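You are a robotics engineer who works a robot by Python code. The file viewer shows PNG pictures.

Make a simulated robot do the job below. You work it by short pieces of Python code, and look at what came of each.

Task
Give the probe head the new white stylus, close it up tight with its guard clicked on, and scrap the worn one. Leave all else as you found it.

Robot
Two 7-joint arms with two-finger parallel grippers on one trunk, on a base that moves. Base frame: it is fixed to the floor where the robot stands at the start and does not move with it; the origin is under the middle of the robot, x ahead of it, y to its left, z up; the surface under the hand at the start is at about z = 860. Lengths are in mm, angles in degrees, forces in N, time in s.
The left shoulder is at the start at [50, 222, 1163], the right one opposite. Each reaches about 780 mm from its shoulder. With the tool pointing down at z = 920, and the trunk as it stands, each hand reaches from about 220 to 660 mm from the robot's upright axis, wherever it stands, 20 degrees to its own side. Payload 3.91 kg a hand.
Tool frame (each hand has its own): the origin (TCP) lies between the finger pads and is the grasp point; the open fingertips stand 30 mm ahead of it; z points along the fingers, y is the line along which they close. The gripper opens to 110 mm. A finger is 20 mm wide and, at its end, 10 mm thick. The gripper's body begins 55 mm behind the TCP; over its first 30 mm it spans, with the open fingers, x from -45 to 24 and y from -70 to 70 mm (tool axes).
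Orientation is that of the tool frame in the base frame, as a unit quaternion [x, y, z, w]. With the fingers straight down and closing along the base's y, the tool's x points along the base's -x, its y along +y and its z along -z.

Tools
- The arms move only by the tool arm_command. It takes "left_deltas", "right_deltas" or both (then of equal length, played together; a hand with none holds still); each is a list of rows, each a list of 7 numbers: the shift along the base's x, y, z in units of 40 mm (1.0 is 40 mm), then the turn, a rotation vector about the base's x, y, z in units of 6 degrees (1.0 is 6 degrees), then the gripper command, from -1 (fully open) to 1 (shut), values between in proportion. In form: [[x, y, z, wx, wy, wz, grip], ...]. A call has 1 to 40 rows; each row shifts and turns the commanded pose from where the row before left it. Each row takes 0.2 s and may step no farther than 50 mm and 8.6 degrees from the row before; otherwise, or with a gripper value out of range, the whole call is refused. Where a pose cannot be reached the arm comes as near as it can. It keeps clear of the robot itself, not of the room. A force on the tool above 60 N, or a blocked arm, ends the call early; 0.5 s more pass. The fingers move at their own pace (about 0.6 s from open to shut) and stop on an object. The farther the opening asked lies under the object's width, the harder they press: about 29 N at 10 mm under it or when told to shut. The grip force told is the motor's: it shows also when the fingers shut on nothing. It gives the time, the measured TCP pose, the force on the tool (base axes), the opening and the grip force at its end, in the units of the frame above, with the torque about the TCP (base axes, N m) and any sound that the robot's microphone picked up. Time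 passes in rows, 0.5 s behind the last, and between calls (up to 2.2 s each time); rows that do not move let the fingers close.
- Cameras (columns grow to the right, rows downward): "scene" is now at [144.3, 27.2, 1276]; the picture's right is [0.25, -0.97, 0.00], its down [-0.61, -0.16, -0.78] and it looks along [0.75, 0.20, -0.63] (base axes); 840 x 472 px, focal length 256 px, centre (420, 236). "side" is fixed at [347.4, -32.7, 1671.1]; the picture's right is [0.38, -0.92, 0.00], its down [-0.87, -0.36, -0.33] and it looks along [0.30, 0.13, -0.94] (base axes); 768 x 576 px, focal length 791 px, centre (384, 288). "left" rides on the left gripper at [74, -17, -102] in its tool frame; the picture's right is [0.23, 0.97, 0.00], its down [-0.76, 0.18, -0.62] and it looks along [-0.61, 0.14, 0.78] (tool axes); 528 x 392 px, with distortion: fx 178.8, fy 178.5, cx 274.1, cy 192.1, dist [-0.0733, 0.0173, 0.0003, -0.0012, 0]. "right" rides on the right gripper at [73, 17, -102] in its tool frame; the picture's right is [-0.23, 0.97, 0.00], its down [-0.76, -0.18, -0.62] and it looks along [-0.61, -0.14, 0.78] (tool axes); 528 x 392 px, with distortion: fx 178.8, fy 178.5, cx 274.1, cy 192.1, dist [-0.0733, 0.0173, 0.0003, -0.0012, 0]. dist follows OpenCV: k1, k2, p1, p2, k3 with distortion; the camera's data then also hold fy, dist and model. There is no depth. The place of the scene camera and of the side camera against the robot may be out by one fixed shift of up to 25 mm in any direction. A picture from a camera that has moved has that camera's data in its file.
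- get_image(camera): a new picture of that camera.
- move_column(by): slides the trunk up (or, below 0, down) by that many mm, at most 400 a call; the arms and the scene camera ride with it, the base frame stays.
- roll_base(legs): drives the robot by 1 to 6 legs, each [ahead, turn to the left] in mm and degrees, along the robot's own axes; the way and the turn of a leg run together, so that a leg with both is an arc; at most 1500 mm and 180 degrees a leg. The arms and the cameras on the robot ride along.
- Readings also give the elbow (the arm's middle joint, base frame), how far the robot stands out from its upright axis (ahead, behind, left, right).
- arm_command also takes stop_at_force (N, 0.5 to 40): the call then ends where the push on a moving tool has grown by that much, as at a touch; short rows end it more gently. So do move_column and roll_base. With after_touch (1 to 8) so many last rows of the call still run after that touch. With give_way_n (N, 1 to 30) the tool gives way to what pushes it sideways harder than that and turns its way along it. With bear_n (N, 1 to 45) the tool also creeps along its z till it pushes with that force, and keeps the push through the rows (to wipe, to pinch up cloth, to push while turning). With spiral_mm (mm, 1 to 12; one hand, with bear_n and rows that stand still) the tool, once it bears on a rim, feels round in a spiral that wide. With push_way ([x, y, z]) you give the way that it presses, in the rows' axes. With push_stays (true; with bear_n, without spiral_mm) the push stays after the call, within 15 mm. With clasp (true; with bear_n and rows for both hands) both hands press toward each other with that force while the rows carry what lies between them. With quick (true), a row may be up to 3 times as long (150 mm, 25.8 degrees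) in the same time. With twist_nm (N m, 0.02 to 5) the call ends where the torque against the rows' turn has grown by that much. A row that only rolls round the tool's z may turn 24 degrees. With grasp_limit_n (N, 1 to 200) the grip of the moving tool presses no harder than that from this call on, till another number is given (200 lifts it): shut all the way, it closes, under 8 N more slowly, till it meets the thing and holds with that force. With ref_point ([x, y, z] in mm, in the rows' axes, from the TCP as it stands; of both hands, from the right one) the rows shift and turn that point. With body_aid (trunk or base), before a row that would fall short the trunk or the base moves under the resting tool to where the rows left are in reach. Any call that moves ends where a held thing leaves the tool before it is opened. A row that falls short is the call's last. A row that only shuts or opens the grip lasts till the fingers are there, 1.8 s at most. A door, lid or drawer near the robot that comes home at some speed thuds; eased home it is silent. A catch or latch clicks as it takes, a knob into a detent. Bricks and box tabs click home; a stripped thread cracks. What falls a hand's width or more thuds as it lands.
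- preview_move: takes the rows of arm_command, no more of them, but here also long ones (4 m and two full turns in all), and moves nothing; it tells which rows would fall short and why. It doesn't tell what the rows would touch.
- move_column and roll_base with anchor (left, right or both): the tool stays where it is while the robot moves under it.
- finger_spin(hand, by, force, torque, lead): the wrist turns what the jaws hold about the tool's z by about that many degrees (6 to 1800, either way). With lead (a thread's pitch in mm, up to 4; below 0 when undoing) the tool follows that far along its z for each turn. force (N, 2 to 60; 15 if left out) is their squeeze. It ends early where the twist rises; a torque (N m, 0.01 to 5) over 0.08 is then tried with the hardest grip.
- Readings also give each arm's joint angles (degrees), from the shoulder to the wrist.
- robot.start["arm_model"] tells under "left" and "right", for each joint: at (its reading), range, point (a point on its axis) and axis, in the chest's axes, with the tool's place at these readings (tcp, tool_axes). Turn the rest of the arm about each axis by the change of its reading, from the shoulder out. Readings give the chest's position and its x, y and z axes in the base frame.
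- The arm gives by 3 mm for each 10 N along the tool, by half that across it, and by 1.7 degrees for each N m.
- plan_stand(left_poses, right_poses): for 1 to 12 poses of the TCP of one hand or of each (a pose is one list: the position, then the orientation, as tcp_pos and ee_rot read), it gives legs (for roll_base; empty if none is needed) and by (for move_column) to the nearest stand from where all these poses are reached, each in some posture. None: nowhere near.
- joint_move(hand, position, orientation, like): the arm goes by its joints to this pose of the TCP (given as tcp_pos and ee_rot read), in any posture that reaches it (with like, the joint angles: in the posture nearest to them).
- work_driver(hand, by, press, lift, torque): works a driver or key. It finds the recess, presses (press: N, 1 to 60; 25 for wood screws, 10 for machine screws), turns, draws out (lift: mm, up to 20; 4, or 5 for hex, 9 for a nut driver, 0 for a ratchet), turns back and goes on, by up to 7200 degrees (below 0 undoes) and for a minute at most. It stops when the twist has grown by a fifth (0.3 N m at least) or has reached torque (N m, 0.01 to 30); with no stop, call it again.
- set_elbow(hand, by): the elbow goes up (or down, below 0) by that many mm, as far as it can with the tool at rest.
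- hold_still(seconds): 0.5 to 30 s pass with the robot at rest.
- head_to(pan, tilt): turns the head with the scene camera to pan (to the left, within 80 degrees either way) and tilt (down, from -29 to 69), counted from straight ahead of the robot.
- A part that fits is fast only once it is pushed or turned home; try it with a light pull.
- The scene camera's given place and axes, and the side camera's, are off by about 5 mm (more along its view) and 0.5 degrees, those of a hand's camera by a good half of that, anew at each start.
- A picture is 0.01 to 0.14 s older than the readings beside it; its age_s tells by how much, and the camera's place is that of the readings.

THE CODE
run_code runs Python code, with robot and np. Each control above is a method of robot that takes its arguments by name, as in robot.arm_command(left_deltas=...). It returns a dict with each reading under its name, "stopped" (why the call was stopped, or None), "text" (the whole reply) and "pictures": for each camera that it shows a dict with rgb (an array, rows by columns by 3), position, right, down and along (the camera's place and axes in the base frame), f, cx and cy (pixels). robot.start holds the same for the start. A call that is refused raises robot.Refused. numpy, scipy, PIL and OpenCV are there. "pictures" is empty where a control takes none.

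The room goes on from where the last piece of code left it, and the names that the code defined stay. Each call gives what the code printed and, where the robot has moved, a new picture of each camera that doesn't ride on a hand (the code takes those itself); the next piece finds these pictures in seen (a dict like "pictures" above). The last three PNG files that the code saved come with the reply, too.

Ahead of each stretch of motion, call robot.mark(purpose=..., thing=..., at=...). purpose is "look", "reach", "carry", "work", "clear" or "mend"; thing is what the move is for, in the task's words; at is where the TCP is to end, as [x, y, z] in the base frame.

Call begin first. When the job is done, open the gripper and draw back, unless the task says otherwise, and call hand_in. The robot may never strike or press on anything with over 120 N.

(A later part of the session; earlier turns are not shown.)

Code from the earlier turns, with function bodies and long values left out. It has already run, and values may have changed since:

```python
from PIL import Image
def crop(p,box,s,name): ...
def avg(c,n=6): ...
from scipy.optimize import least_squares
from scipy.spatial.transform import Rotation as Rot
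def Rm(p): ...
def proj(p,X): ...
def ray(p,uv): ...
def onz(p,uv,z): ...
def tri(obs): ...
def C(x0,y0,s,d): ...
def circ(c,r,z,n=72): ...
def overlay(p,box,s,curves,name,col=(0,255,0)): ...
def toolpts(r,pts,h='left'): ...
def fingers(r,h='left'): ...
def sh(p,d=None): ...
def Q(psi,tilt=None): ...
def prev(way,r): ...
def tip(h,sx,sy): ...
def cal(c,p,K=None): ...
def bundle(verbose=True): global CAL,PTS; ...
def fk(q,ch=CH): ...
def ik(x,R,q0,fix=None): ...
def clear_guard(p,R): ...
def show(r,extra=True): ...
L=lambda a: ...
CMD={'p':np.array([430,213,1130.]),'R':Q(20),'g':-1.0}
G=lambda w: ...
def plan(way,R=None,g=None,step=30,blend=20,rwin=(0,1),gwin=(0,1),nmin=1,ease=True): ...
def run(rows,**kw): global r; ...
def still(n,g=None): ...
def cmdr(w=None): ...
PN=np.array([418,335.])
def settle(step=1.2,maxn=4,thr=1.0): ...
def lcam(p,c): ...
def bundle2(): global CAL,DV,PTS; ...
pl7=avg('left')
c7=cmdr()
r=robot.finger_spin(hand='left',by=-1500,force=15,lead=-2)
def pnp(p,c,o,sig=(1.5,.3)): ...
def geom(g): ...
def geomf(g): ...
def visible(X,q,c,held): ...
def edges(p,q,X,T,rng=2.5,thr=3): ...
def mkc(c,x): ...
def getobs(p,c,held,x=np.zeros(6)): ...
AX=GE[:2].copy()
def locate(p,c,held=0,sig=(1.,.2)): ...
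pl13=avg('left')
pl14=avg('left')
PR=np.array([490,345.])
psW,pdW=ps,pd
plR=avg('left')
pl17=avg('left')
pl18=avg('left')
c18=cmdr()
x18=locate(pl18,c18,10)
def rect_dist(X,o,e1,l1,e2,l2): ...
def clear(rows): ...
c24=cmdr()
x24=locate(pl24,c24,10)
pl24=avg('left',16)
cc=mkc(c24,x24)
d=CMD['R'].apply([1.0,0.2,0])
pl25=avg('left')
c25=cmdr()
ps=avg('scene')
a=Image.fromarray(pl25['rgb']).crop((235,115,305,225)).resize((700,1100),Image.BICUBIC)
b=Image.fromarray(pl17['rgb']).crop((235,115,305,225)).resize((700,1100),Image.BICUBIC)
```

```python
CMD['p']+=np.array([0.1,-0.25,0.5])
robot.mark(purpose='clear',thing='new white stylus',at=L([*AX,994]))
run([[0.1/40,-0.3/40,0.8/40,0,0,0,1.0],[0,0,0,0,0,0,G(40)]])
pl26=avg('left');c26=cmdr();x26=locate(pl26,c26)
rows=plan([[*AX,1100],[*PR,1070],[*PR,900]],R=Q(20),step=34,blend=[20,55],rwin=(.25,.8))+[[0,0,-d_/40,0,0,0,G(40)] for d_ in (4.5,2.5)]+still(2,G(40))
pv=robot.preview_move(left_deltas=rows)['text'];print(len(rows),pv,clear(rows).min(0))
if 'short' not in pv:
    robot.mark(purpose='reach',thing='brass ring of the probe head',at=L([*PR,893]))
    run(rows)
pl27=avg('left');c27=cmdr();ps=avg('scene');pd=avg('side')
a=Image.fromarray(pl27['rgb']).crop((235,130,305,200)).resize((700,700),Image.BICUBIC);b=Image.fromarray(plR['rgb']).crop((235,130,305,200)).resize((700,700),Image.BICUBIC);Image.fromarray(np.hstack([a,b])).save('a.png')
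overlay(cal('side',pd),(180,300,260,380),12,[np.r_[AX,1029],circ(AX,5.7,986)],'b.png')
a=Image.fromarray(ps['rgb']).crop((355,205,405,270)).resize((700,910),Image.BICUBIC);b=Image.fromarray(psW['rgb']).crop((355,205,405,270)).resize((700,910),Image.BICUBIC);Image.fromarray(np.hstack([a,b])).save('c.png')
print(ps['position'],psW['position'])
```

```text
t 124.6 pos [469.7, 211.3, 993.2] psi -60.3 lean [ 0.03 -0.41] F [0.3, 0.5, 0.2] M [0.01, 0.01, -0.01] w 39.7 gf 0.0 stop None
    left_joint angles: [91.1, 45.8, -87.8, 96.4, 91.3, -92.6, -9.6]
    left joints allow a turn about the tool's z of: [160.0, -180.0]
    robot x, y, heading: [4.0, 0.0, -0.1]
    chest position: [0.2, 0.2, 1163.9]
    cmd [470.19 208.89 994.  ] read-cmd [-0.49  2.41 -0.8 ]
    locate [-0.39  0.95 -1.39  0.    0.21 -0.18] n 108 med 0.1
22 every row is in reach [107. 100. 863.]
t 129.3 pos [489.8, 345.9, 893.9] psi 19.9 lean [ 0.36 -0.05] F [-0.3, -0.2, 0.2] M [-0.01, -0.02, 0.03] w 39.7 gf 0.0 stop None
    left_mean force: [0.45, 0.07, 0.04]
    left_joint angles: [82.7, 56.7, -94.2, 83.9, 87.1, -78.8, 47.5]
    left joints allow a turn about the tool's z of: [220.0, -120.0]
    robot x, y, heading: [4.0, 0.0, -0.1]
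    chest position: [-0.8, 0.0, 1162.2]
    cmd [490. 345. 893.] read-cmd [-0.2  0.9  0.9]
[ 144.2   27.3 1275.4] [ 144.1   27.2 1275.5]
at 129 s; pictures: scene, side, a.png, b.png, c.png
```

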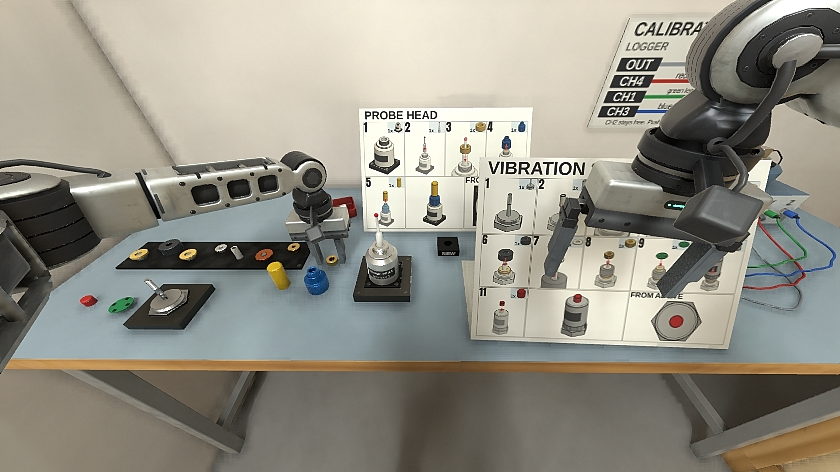

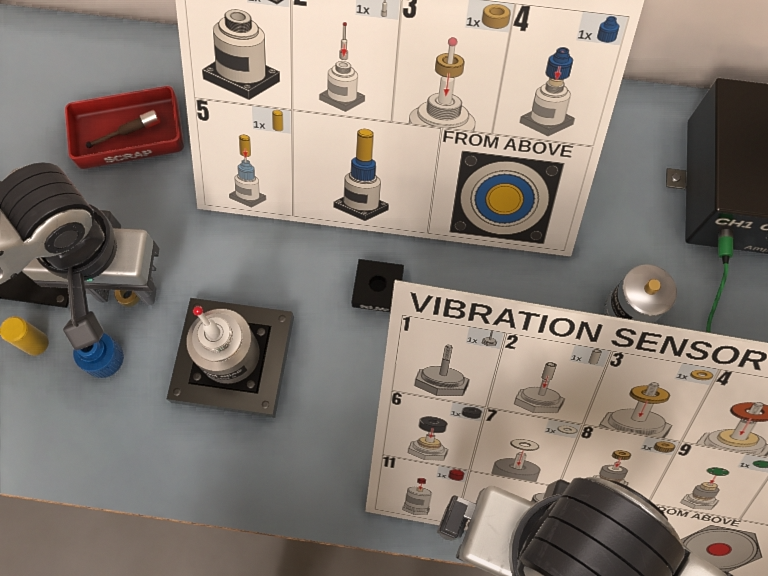

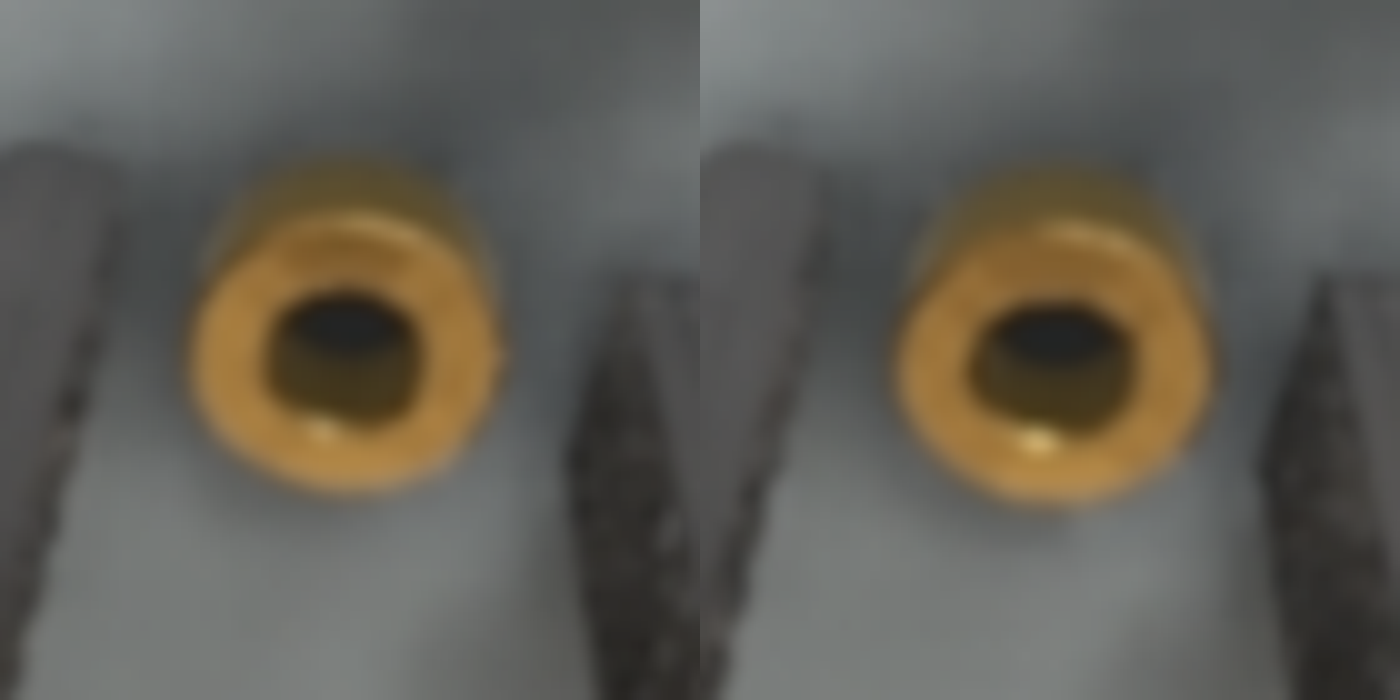

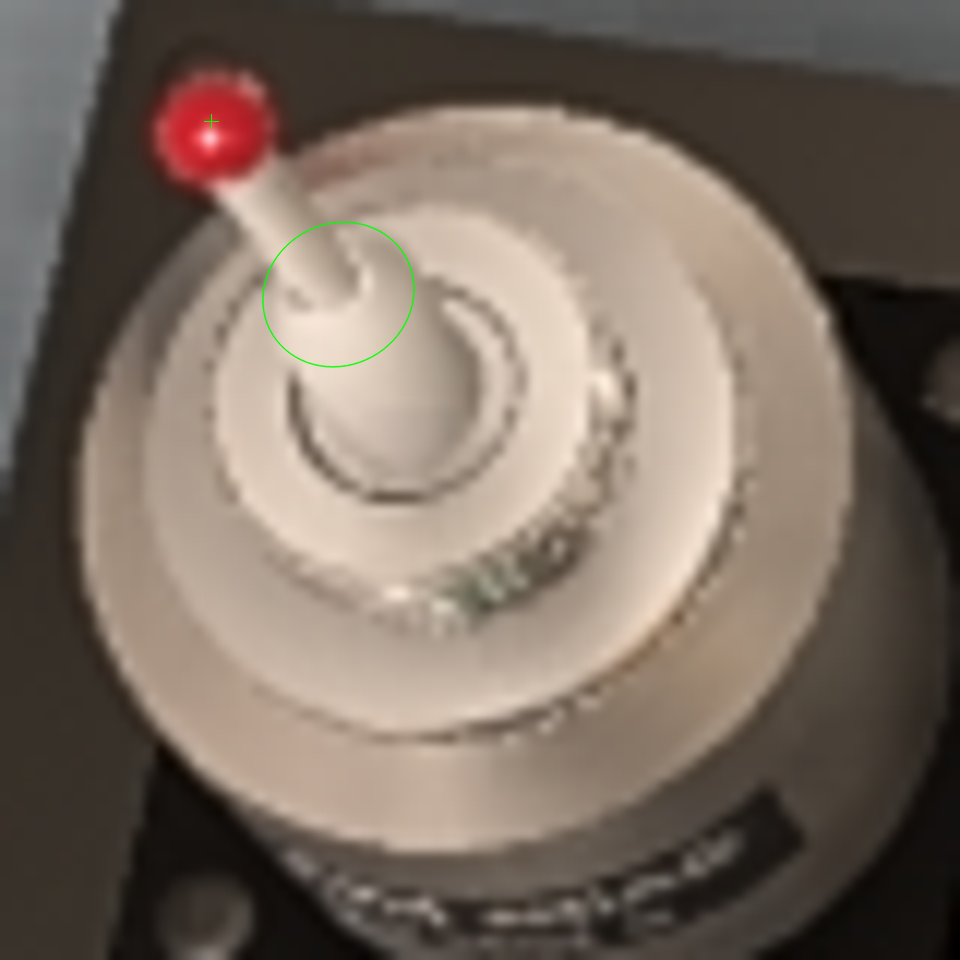

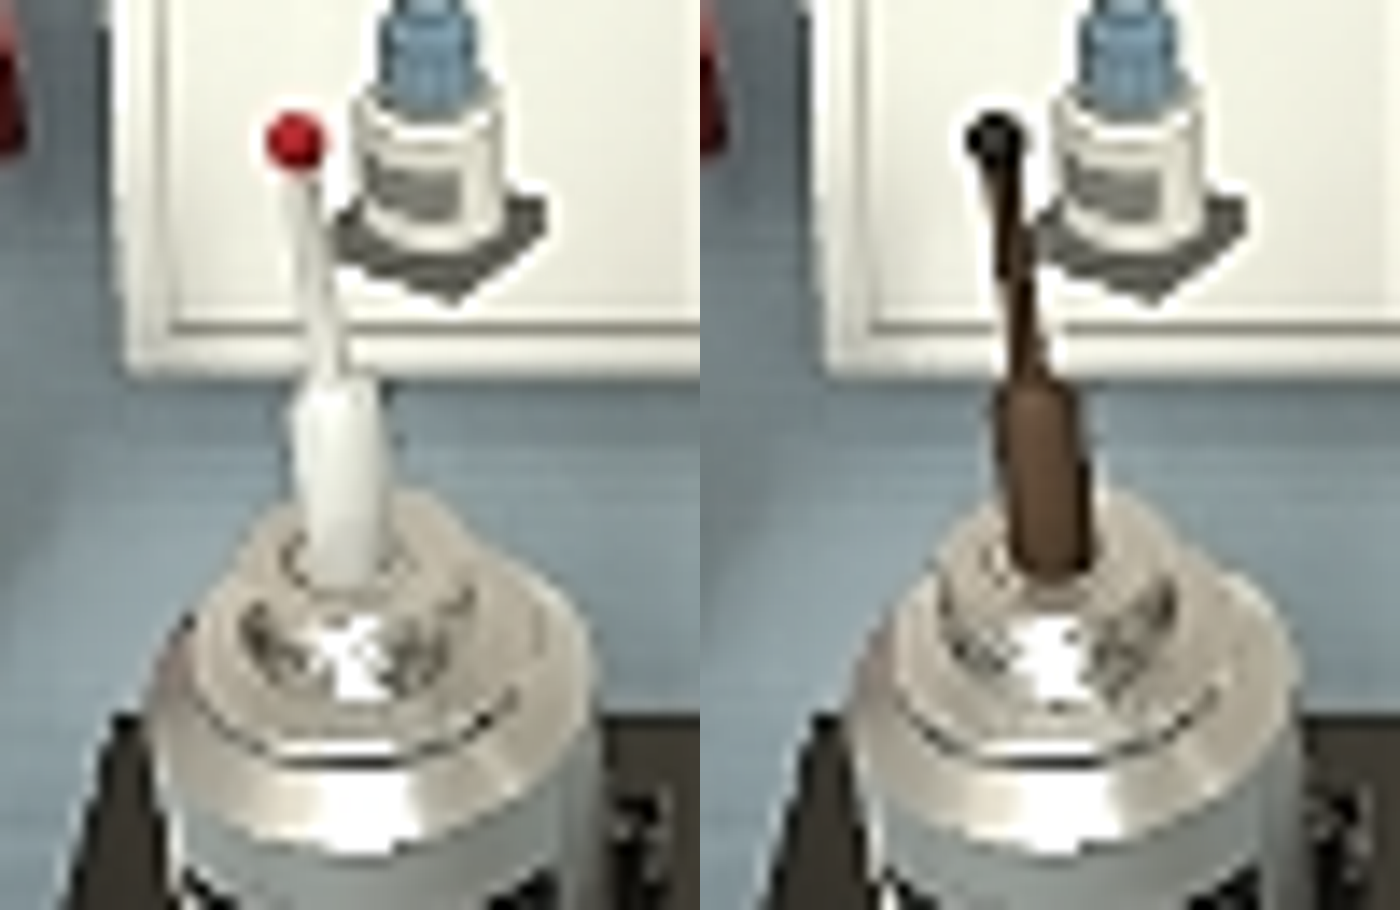

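```python
CMD['p']+=np.array([-0.28,0.8,0.2])
d=(np.r_[PR,892.3]-CMD['p'])/40
run([L([*d,0,0,0,G(32)]),[0,0,0,0,0,0,1.0]]+still(1,1.0))
pl28=avg('left')
if 23<r['left_width']<26:
    rows=plan([[*PR,1085],[*AX,1095],[*AX,1074]],step=32,blend=[70,16])+still(2)
    pv=robot.preview_move(left_deltas=rows)['text'];print(len(rows),pv)
    robot.mark(purpose='carry',thing='brass ring of the probe head',at=L([*AX,995]))
    run(rows)
pl29=avg('left',10);c29=cmdr();x29=locate(pl29,c29,15);ps=avg('scene')
def ringfit(p,z):
    # centre of the held ring's top face in the tool frame, for a given tool z of that face
    c={'left_tcp_pos':np.zeros(3),'left_ee_rot':[0,0,0,1],'left_width':24};q=cal('left',lcam(p,c));a=np.radians(np.arange(115,246,5));x=np.zeros(2)
    T=np.c_[-np.sin(a),np.cos(a),0*a];mk=lambda x:np.c_[x[0]+12.7*np.cos(a),x[1]+12.7*np.sin(a),z+0*a]
    for it in range(3):
        e,n,ok=edges(p,q,mk(x),T);x=least_squares(lambda x:((proj(q,mk(x))-e)*n).sum(1)[ok],x,loss='soft_l1',f_scale=.3).x
    return x
print('then',ringfit(pl14,20.5),'now',ringfit(pl29,22.0))
a=Image.fromarray(pl29['rgb']).crop((235,110,305,200)).resize((700,900),Image.BICUBIC);b=Image.fromarray(pl14['rgb']).crop((235,110,305,200)).resize((700,900),Image.BICUBIC);Image.fromarray(np.hstack([a,b])).save('a.png')
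crop(ps,(350,180,410,270),11,'b.png')
```

```text
t 130.6 pos [490.2, 345.0, 891.9] psi 19.9 lean [ 0.36 -0.05] F [0.1, 0.3, -0.5] M [-0.02, 0.0, -0.02] w 24.1 gf 14.1 stop None
    left_mean force: [-0.14, -0.28, 0.29]
    left_joint angles: [82.5, 56.5, -94.2, 83.8, 87.0, -78.7, 47.7]
    left joints allow a turn about the tool's z of: [220.0, -120.0]
    robot x, y, heading: [4.0, 0.0, -0.1]
    chest position: [-0.8, 0.0, 1162.2]
    cmd [490.  345.  892.3] read-cmd [ 0.2  0.  -0.4]
16 every row is in reach
t 133.9 pos [470.2, 207.9, 1073.4] psi 19.9 lean [ 0.36 -0.05] F [0.3, -0.5, -0.8] M [0.01, 0.01, -0.01] w 24.1 gf 13.9 stop None
    left_mean force: [0.41, -0.1, -0.36]
    left_joint angles: [99.9, 43.9, -85.2, 93.3, 97.8, -100.8, 70.4]
    left joints allow a turn about the tool's z of: [240.0, -100.0]
    robot x, y, heading: [4.0, 0.0, -0.1]
    chest position: [0.5, -0.6, 1163.6]
    cmd [ 470.31  208.47 1074.  ] read-cmd [-0.11 -0.57 -0.6 ]
    locate [ 0.59 -1.06  0.16  0.06 -0.18 -0.02] n 126 med 0.1
then [1.79 0.11] now [0.77 0.45]
at 134 s; pictures: scene, side, a.png, b.png
```

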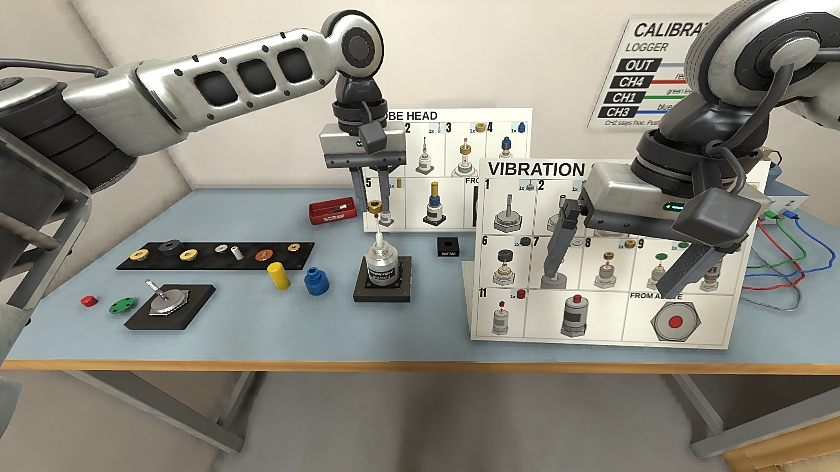

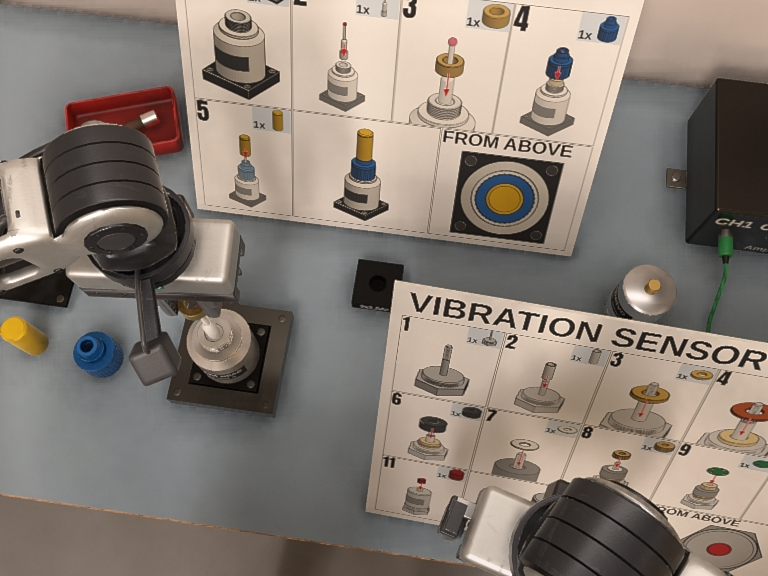

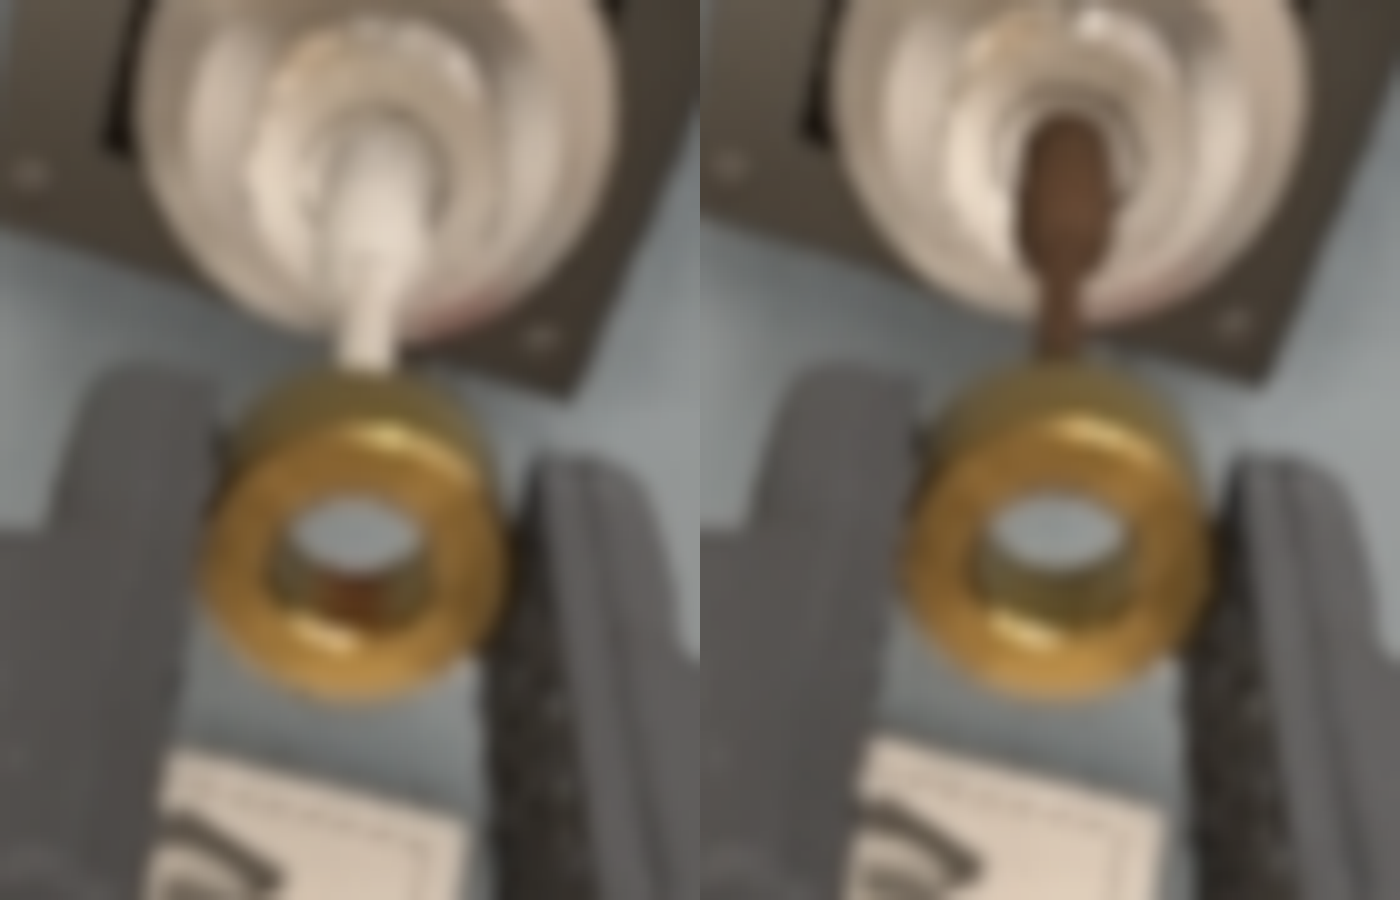

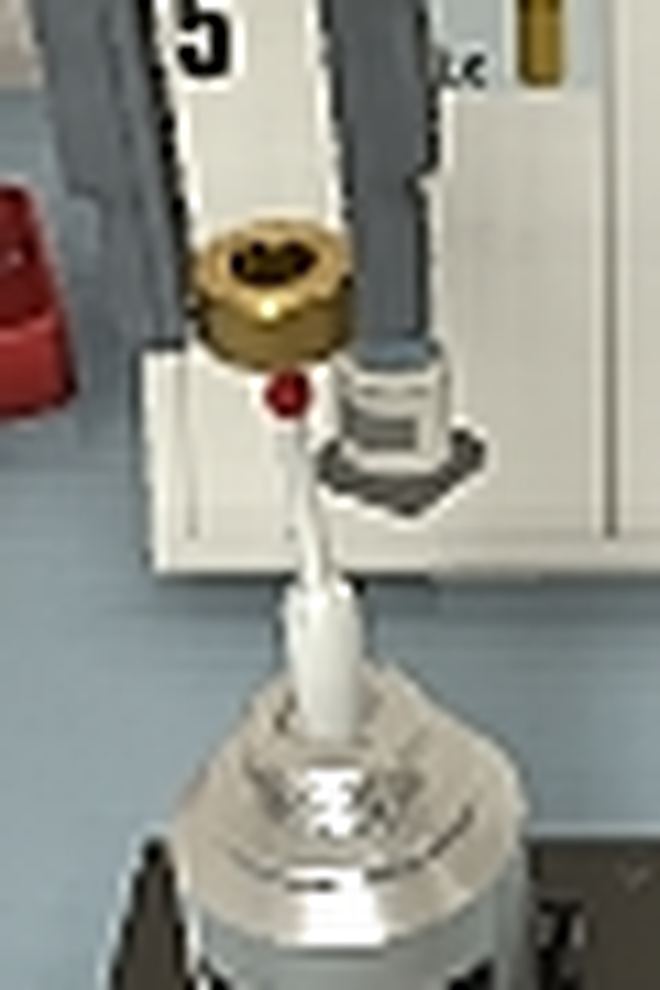

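```python
CMD['p']+=np.array([0.6,-1.0,0.])
tg=AX+np.array([-0.45,-0.3]);d=(tg-CMD['p'][:2])/40
run([L([*d,-3/40,0,0,0,1.0])]+[[0,0,-d_/40,0,0,0,1.0] for d_ in (5,7,9,10,9,7,4)]+still(2))
pl30=avg('left',10);c30=cmdr();x30=locate(pl30,c30,15);ps=avg('scene')
cc=mkc(c30,x30);print('axis in tool',Rot.from_quat(cc['left_ee_rot']).inv().apply(np.r_[AX,990]-cc['left_tcp_pos']))
overlay(cal('left',lcam(pl30,cc)),(235,120,305,220),10,[np.r_[AX,1028.5]],'a.png');crop(ps,(350,190,410,280),11,'b.png')
```

```text
t 136.0 pos [468.2, 208.7, 1018.7] psi 19.9 lean [ 0.36 -0.05] F [0.4, 0.8, -0.7] M [-0.02, 0.03, 0.0] w 24.1 gf 14.5 stop None
    left_mean force: [-0.15, -0.29, 0.05]
    left_joint angles: [94.1, 45.4, -87.0, 96.4, 93.3, -95.2, 71.1]
    left joints allow a turn about the tool's z of: [240.0, -100.0]
    robot x, y, heading: [4.0, 0.0, -0.1]
    chest position: [0.4, -0.6, 1163.6]
    cmd [ 469.86  208.17 1020.  ] read-cmd [-1.66  0.53 -1.3 ]
    locate [-0.46 -0.94  0.2   0.18 -0.22 -0.05] n 117 med 0.1
axis in tool [-1.13  0.8  30.21]
at 136 s; pictures: scene, side, a.png, b.png
```

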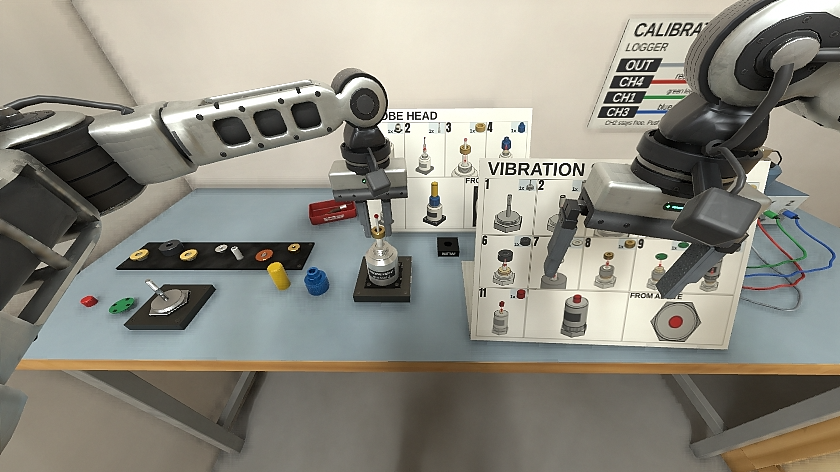

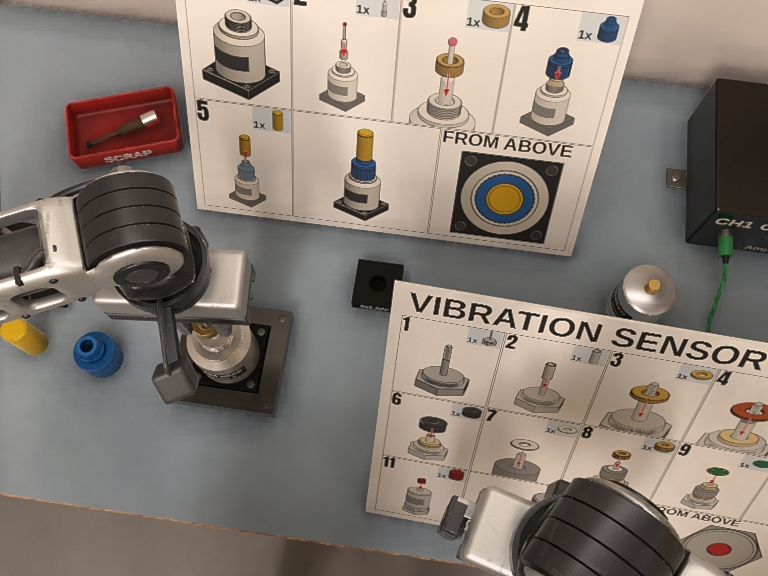

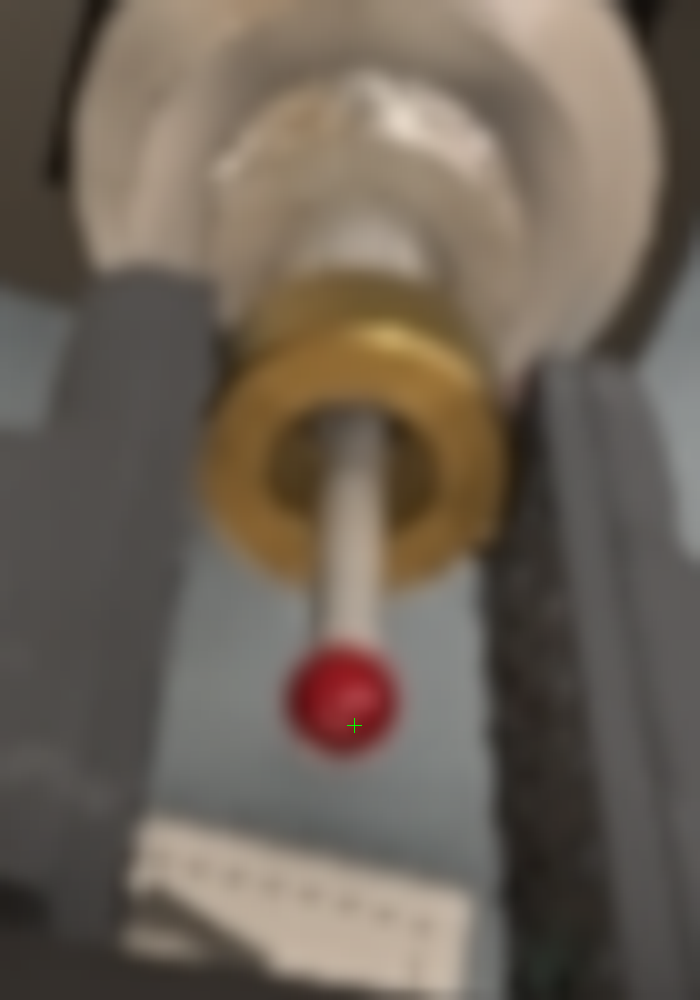

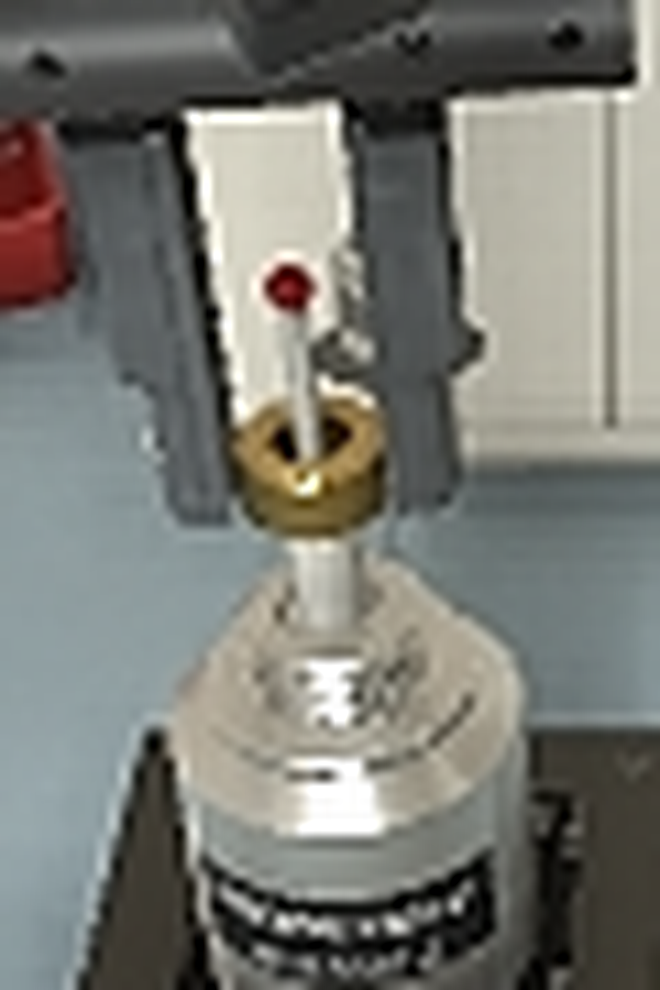

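```python
robot.mark(purpose='work',thing='brass ring of the probe head',at=L([*AX,994.5]))
run([[0,0,-d_/40,0,0,0,1.0] for d_ in (2,2,2,3,4,4,3.5,2.5,1.5,1,1)]+still(2),stop_at_force=4)
if r['stopped']: CMD['p'][2]=r['left_tcp_pos'][2]
pl31=avg('left',10);c31=cmdr();x31=locate(pl31,c31,15);ps=avg('scene')
a=Image.fromarray(pl31['rgb']).crop((235,120,305,225)).resize((700,1050),Image.BICUBIC);b=Image.fromarray(pl13['rgb']).crop((235,120,305,225)).resize((700,1050),Image.BICUBIC);Image.fromarray(np.hstack([a,b])).save('a.png')
crop(ps,(350,190,410,280),11,'b.png')
```

```text
t 138.8 pos [469.5, 209.7, 995.0] psi 19.9 lean [ 0.36 -0.05] F [0.2, 0.0, 1.5] M [0.01, -0.05, 0.02] w 24.1 gf 13.7 stop None
    left_mean force: [0.66, 0.54, 1.41]
    left_joint angles: [92.1, 45.7, -89.3, 96.8, 91.6, -91.6, 71.0]
    left joints allow a turn about the tool's z of: [240.0, -100.0]
    robot x, y, heading: [4.0, 0.0, -0.1]
    chest position: [1.2, 0.6, 1164.6]
    cmd [469.86 208.17 993.5 ] read-cmd [-0.36  1.53  1.5 ]
    locate [-0.38 -0.12  0.81  0.19 -0.34 -0.06] n 108 med 0.1
at 139 s; pictures: scene, side, a.png, b.png
```

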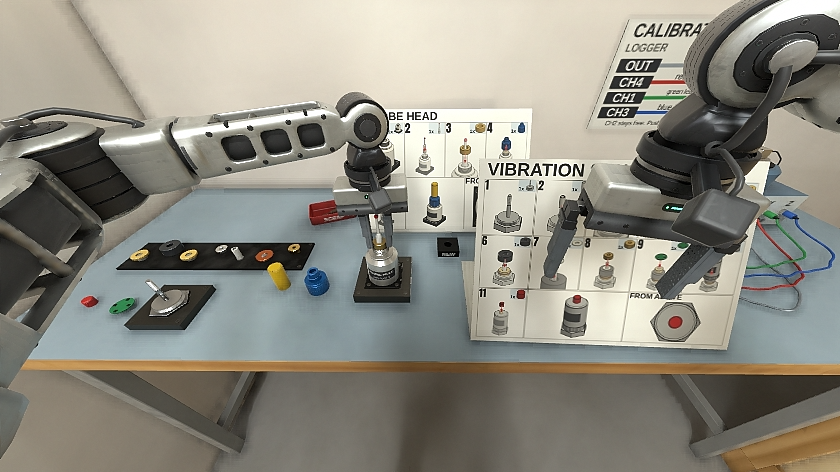

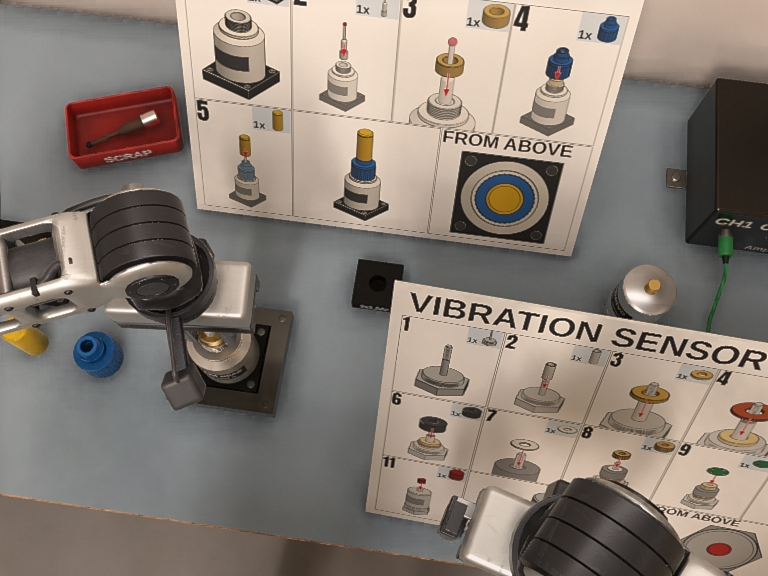

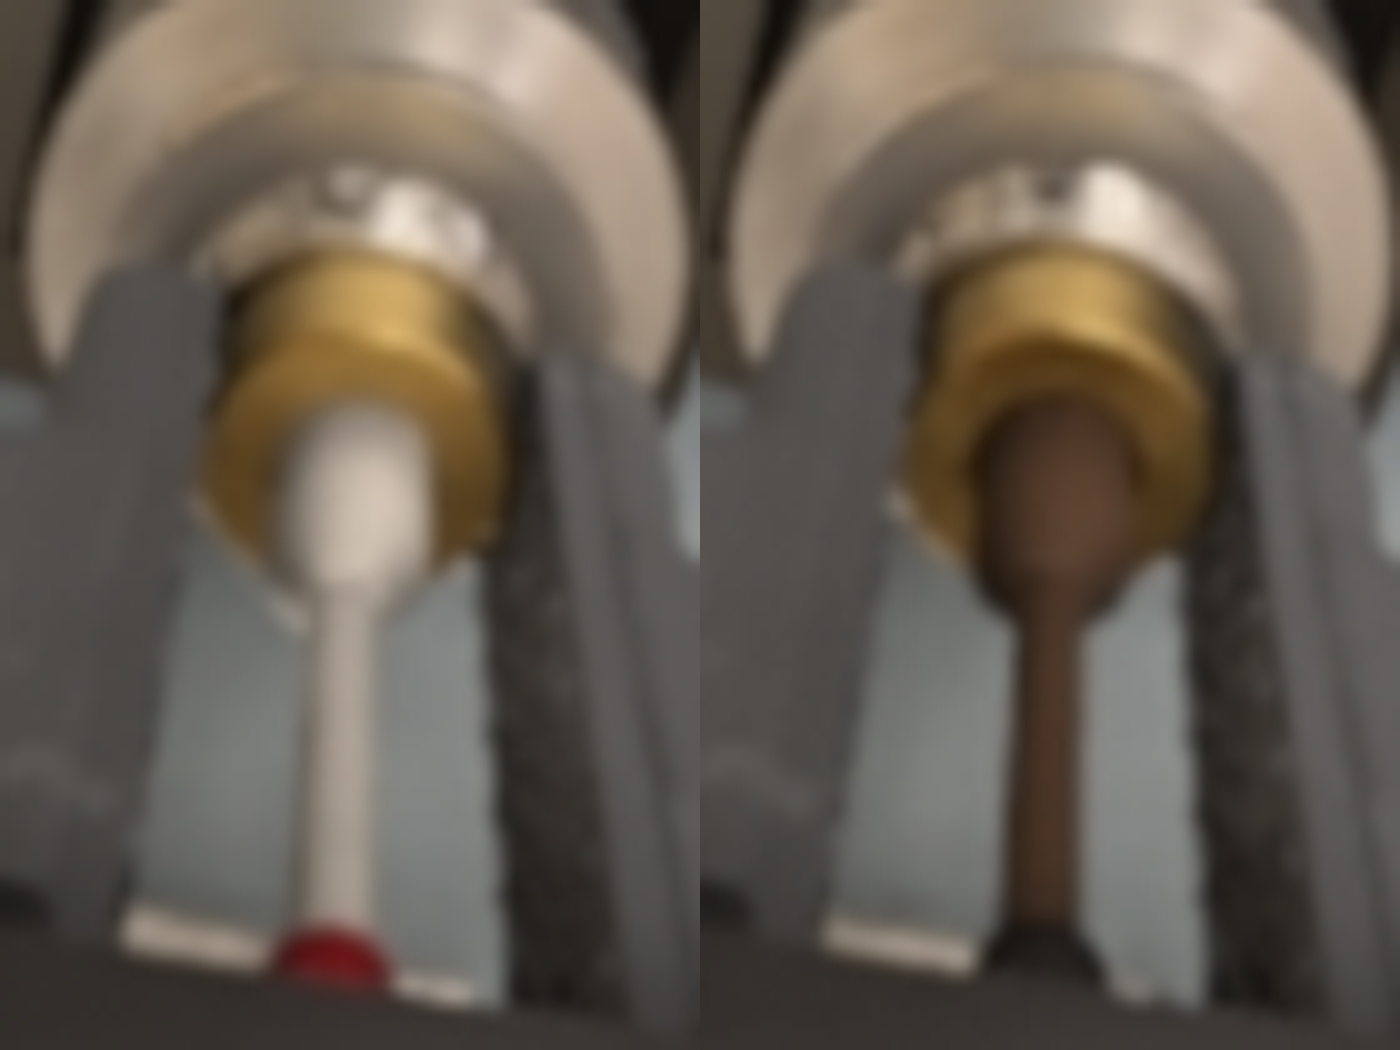

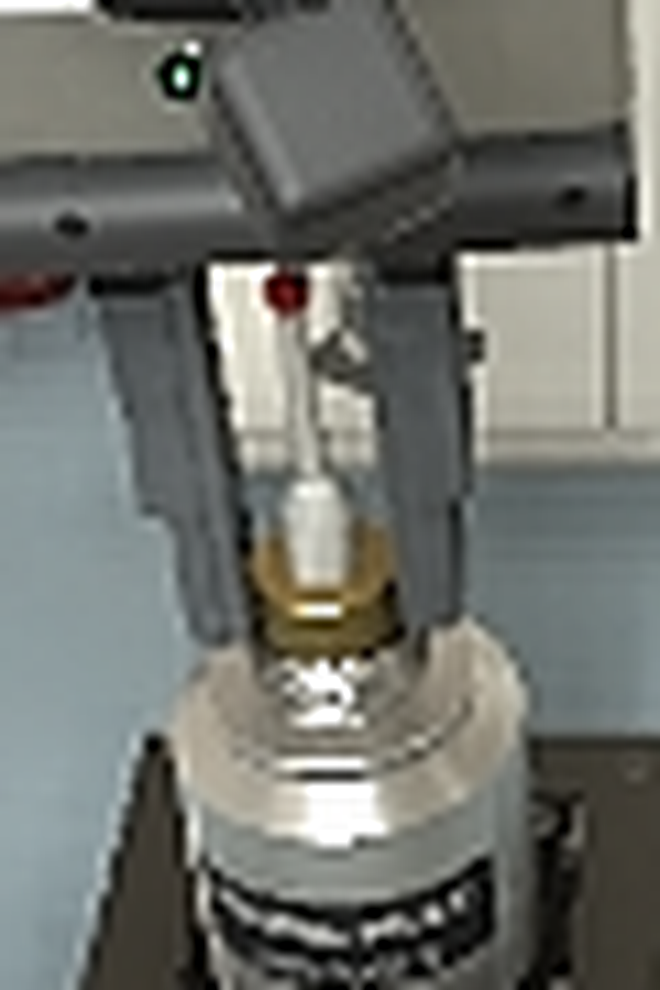

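```python
CMD['R']=Rot.from_rotvec([0.08,-0.28,0],degrees=True)*CMD['R'];CMD['p']+=np.array([-0.3,0.0,0.2])
robot.mark(purpose='clear',thing='brass ring of the probe head',at=L([*AX,994]))
run([[0,0,0.3/40,0,0,0,G(40)]])
rows=plan([[*AX,1100],[*PN,1070],[*PN,907]],R=Q(20),g=G(58),gwin=(0,.3),step=34,blend=[20,55])+[[0,0,-d_/40,0,0,0,G(58)] for d_ in (4.5,2.5)]+still(2,G(58))
pv=robot.preview_move(left_deltas=rows)['text'];print(len(rows),pv,clear(rows).min(0))
if 'short' not in pv:
    robot.mark(purpose='reach',thing='blue nut of the probe head',at=L([*PN,900]))
    run(rows)
pl32=avg('left');c32=cmdr();ps=avg('scene');pd=avg('side')
def nutcur(c,dz=0): return [circ(c['left_tcp_pos'],r_,z-988+c['left_tcp_pos'][2]+dz) for r_,z in [(10,999),(6.3,999),(20.5,948)]]
overlay(cal('left',lcam(pl32,c32)),(230,120,310,215),9,nutcur(c32),'a1.png');overlay(cal('left',lcam(pl7,c7)),(230,120,310,215),9,nutcur(c7),'a2.png')
Image.fromarray(np.hstack([Image.open('a1.png'),Image.open('a2.png')])).save('a.png')
crop(pd,(180,300,260,380),12,'b.png');crop(ps,(355,205,410,285),12,'c.png')
```

```text
t 139.4 pos [468.9, 209.0, 992.0] psi 19.9 lean [ 0.36 -0.05] F [-0.2, 0.2, -0.9] M [0.0, 0.01, -0.02] w 40.2 gf 0.1 stop None
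    left_joint angles: [92.0, 45.7, -89.4, 96.9, 91.5, -91.5, 71.1]
    left joints allow a turn about the tool's z of: [240.0, -100.0]
    robot x, y, heading: [4.0, 0.0, -0.1]
    chest position: [1.2, 0.6, 1164.6]
    cmd [469.56 208.17 994.  ] read-cmd [-0.66  0.83 -2.  ]
20 every row is in reach [ 95. 165. 870.]
t 143.5 pos [417.8, 336.7, 899.8] psi 20.0 lean [-0.15 -0.49] F [-0.5, -0.4, 0.3] M [0.01, -0.01, -0.02] w 58.2 gf 0.1 stop None
    left_mean force: [0.04, 0.27, 0.01]
    left_joint angles: [82.3, 67.9, -94.7, 104.1, 84.6, -79.1, 56.8]
    left joints allow a turn about the tool's z of: [230.0, -110.0]
    robot x, y, heading: [4.0, 0.0, -0.1]
    chest position: [-0.5, 0.3, 1164.6]
    cmd [418. 335. 900.] read-cmd [-0.2  1.7 -0.2]
at 144 s; pictures: scene, side, a.png, b.png, c.png
```

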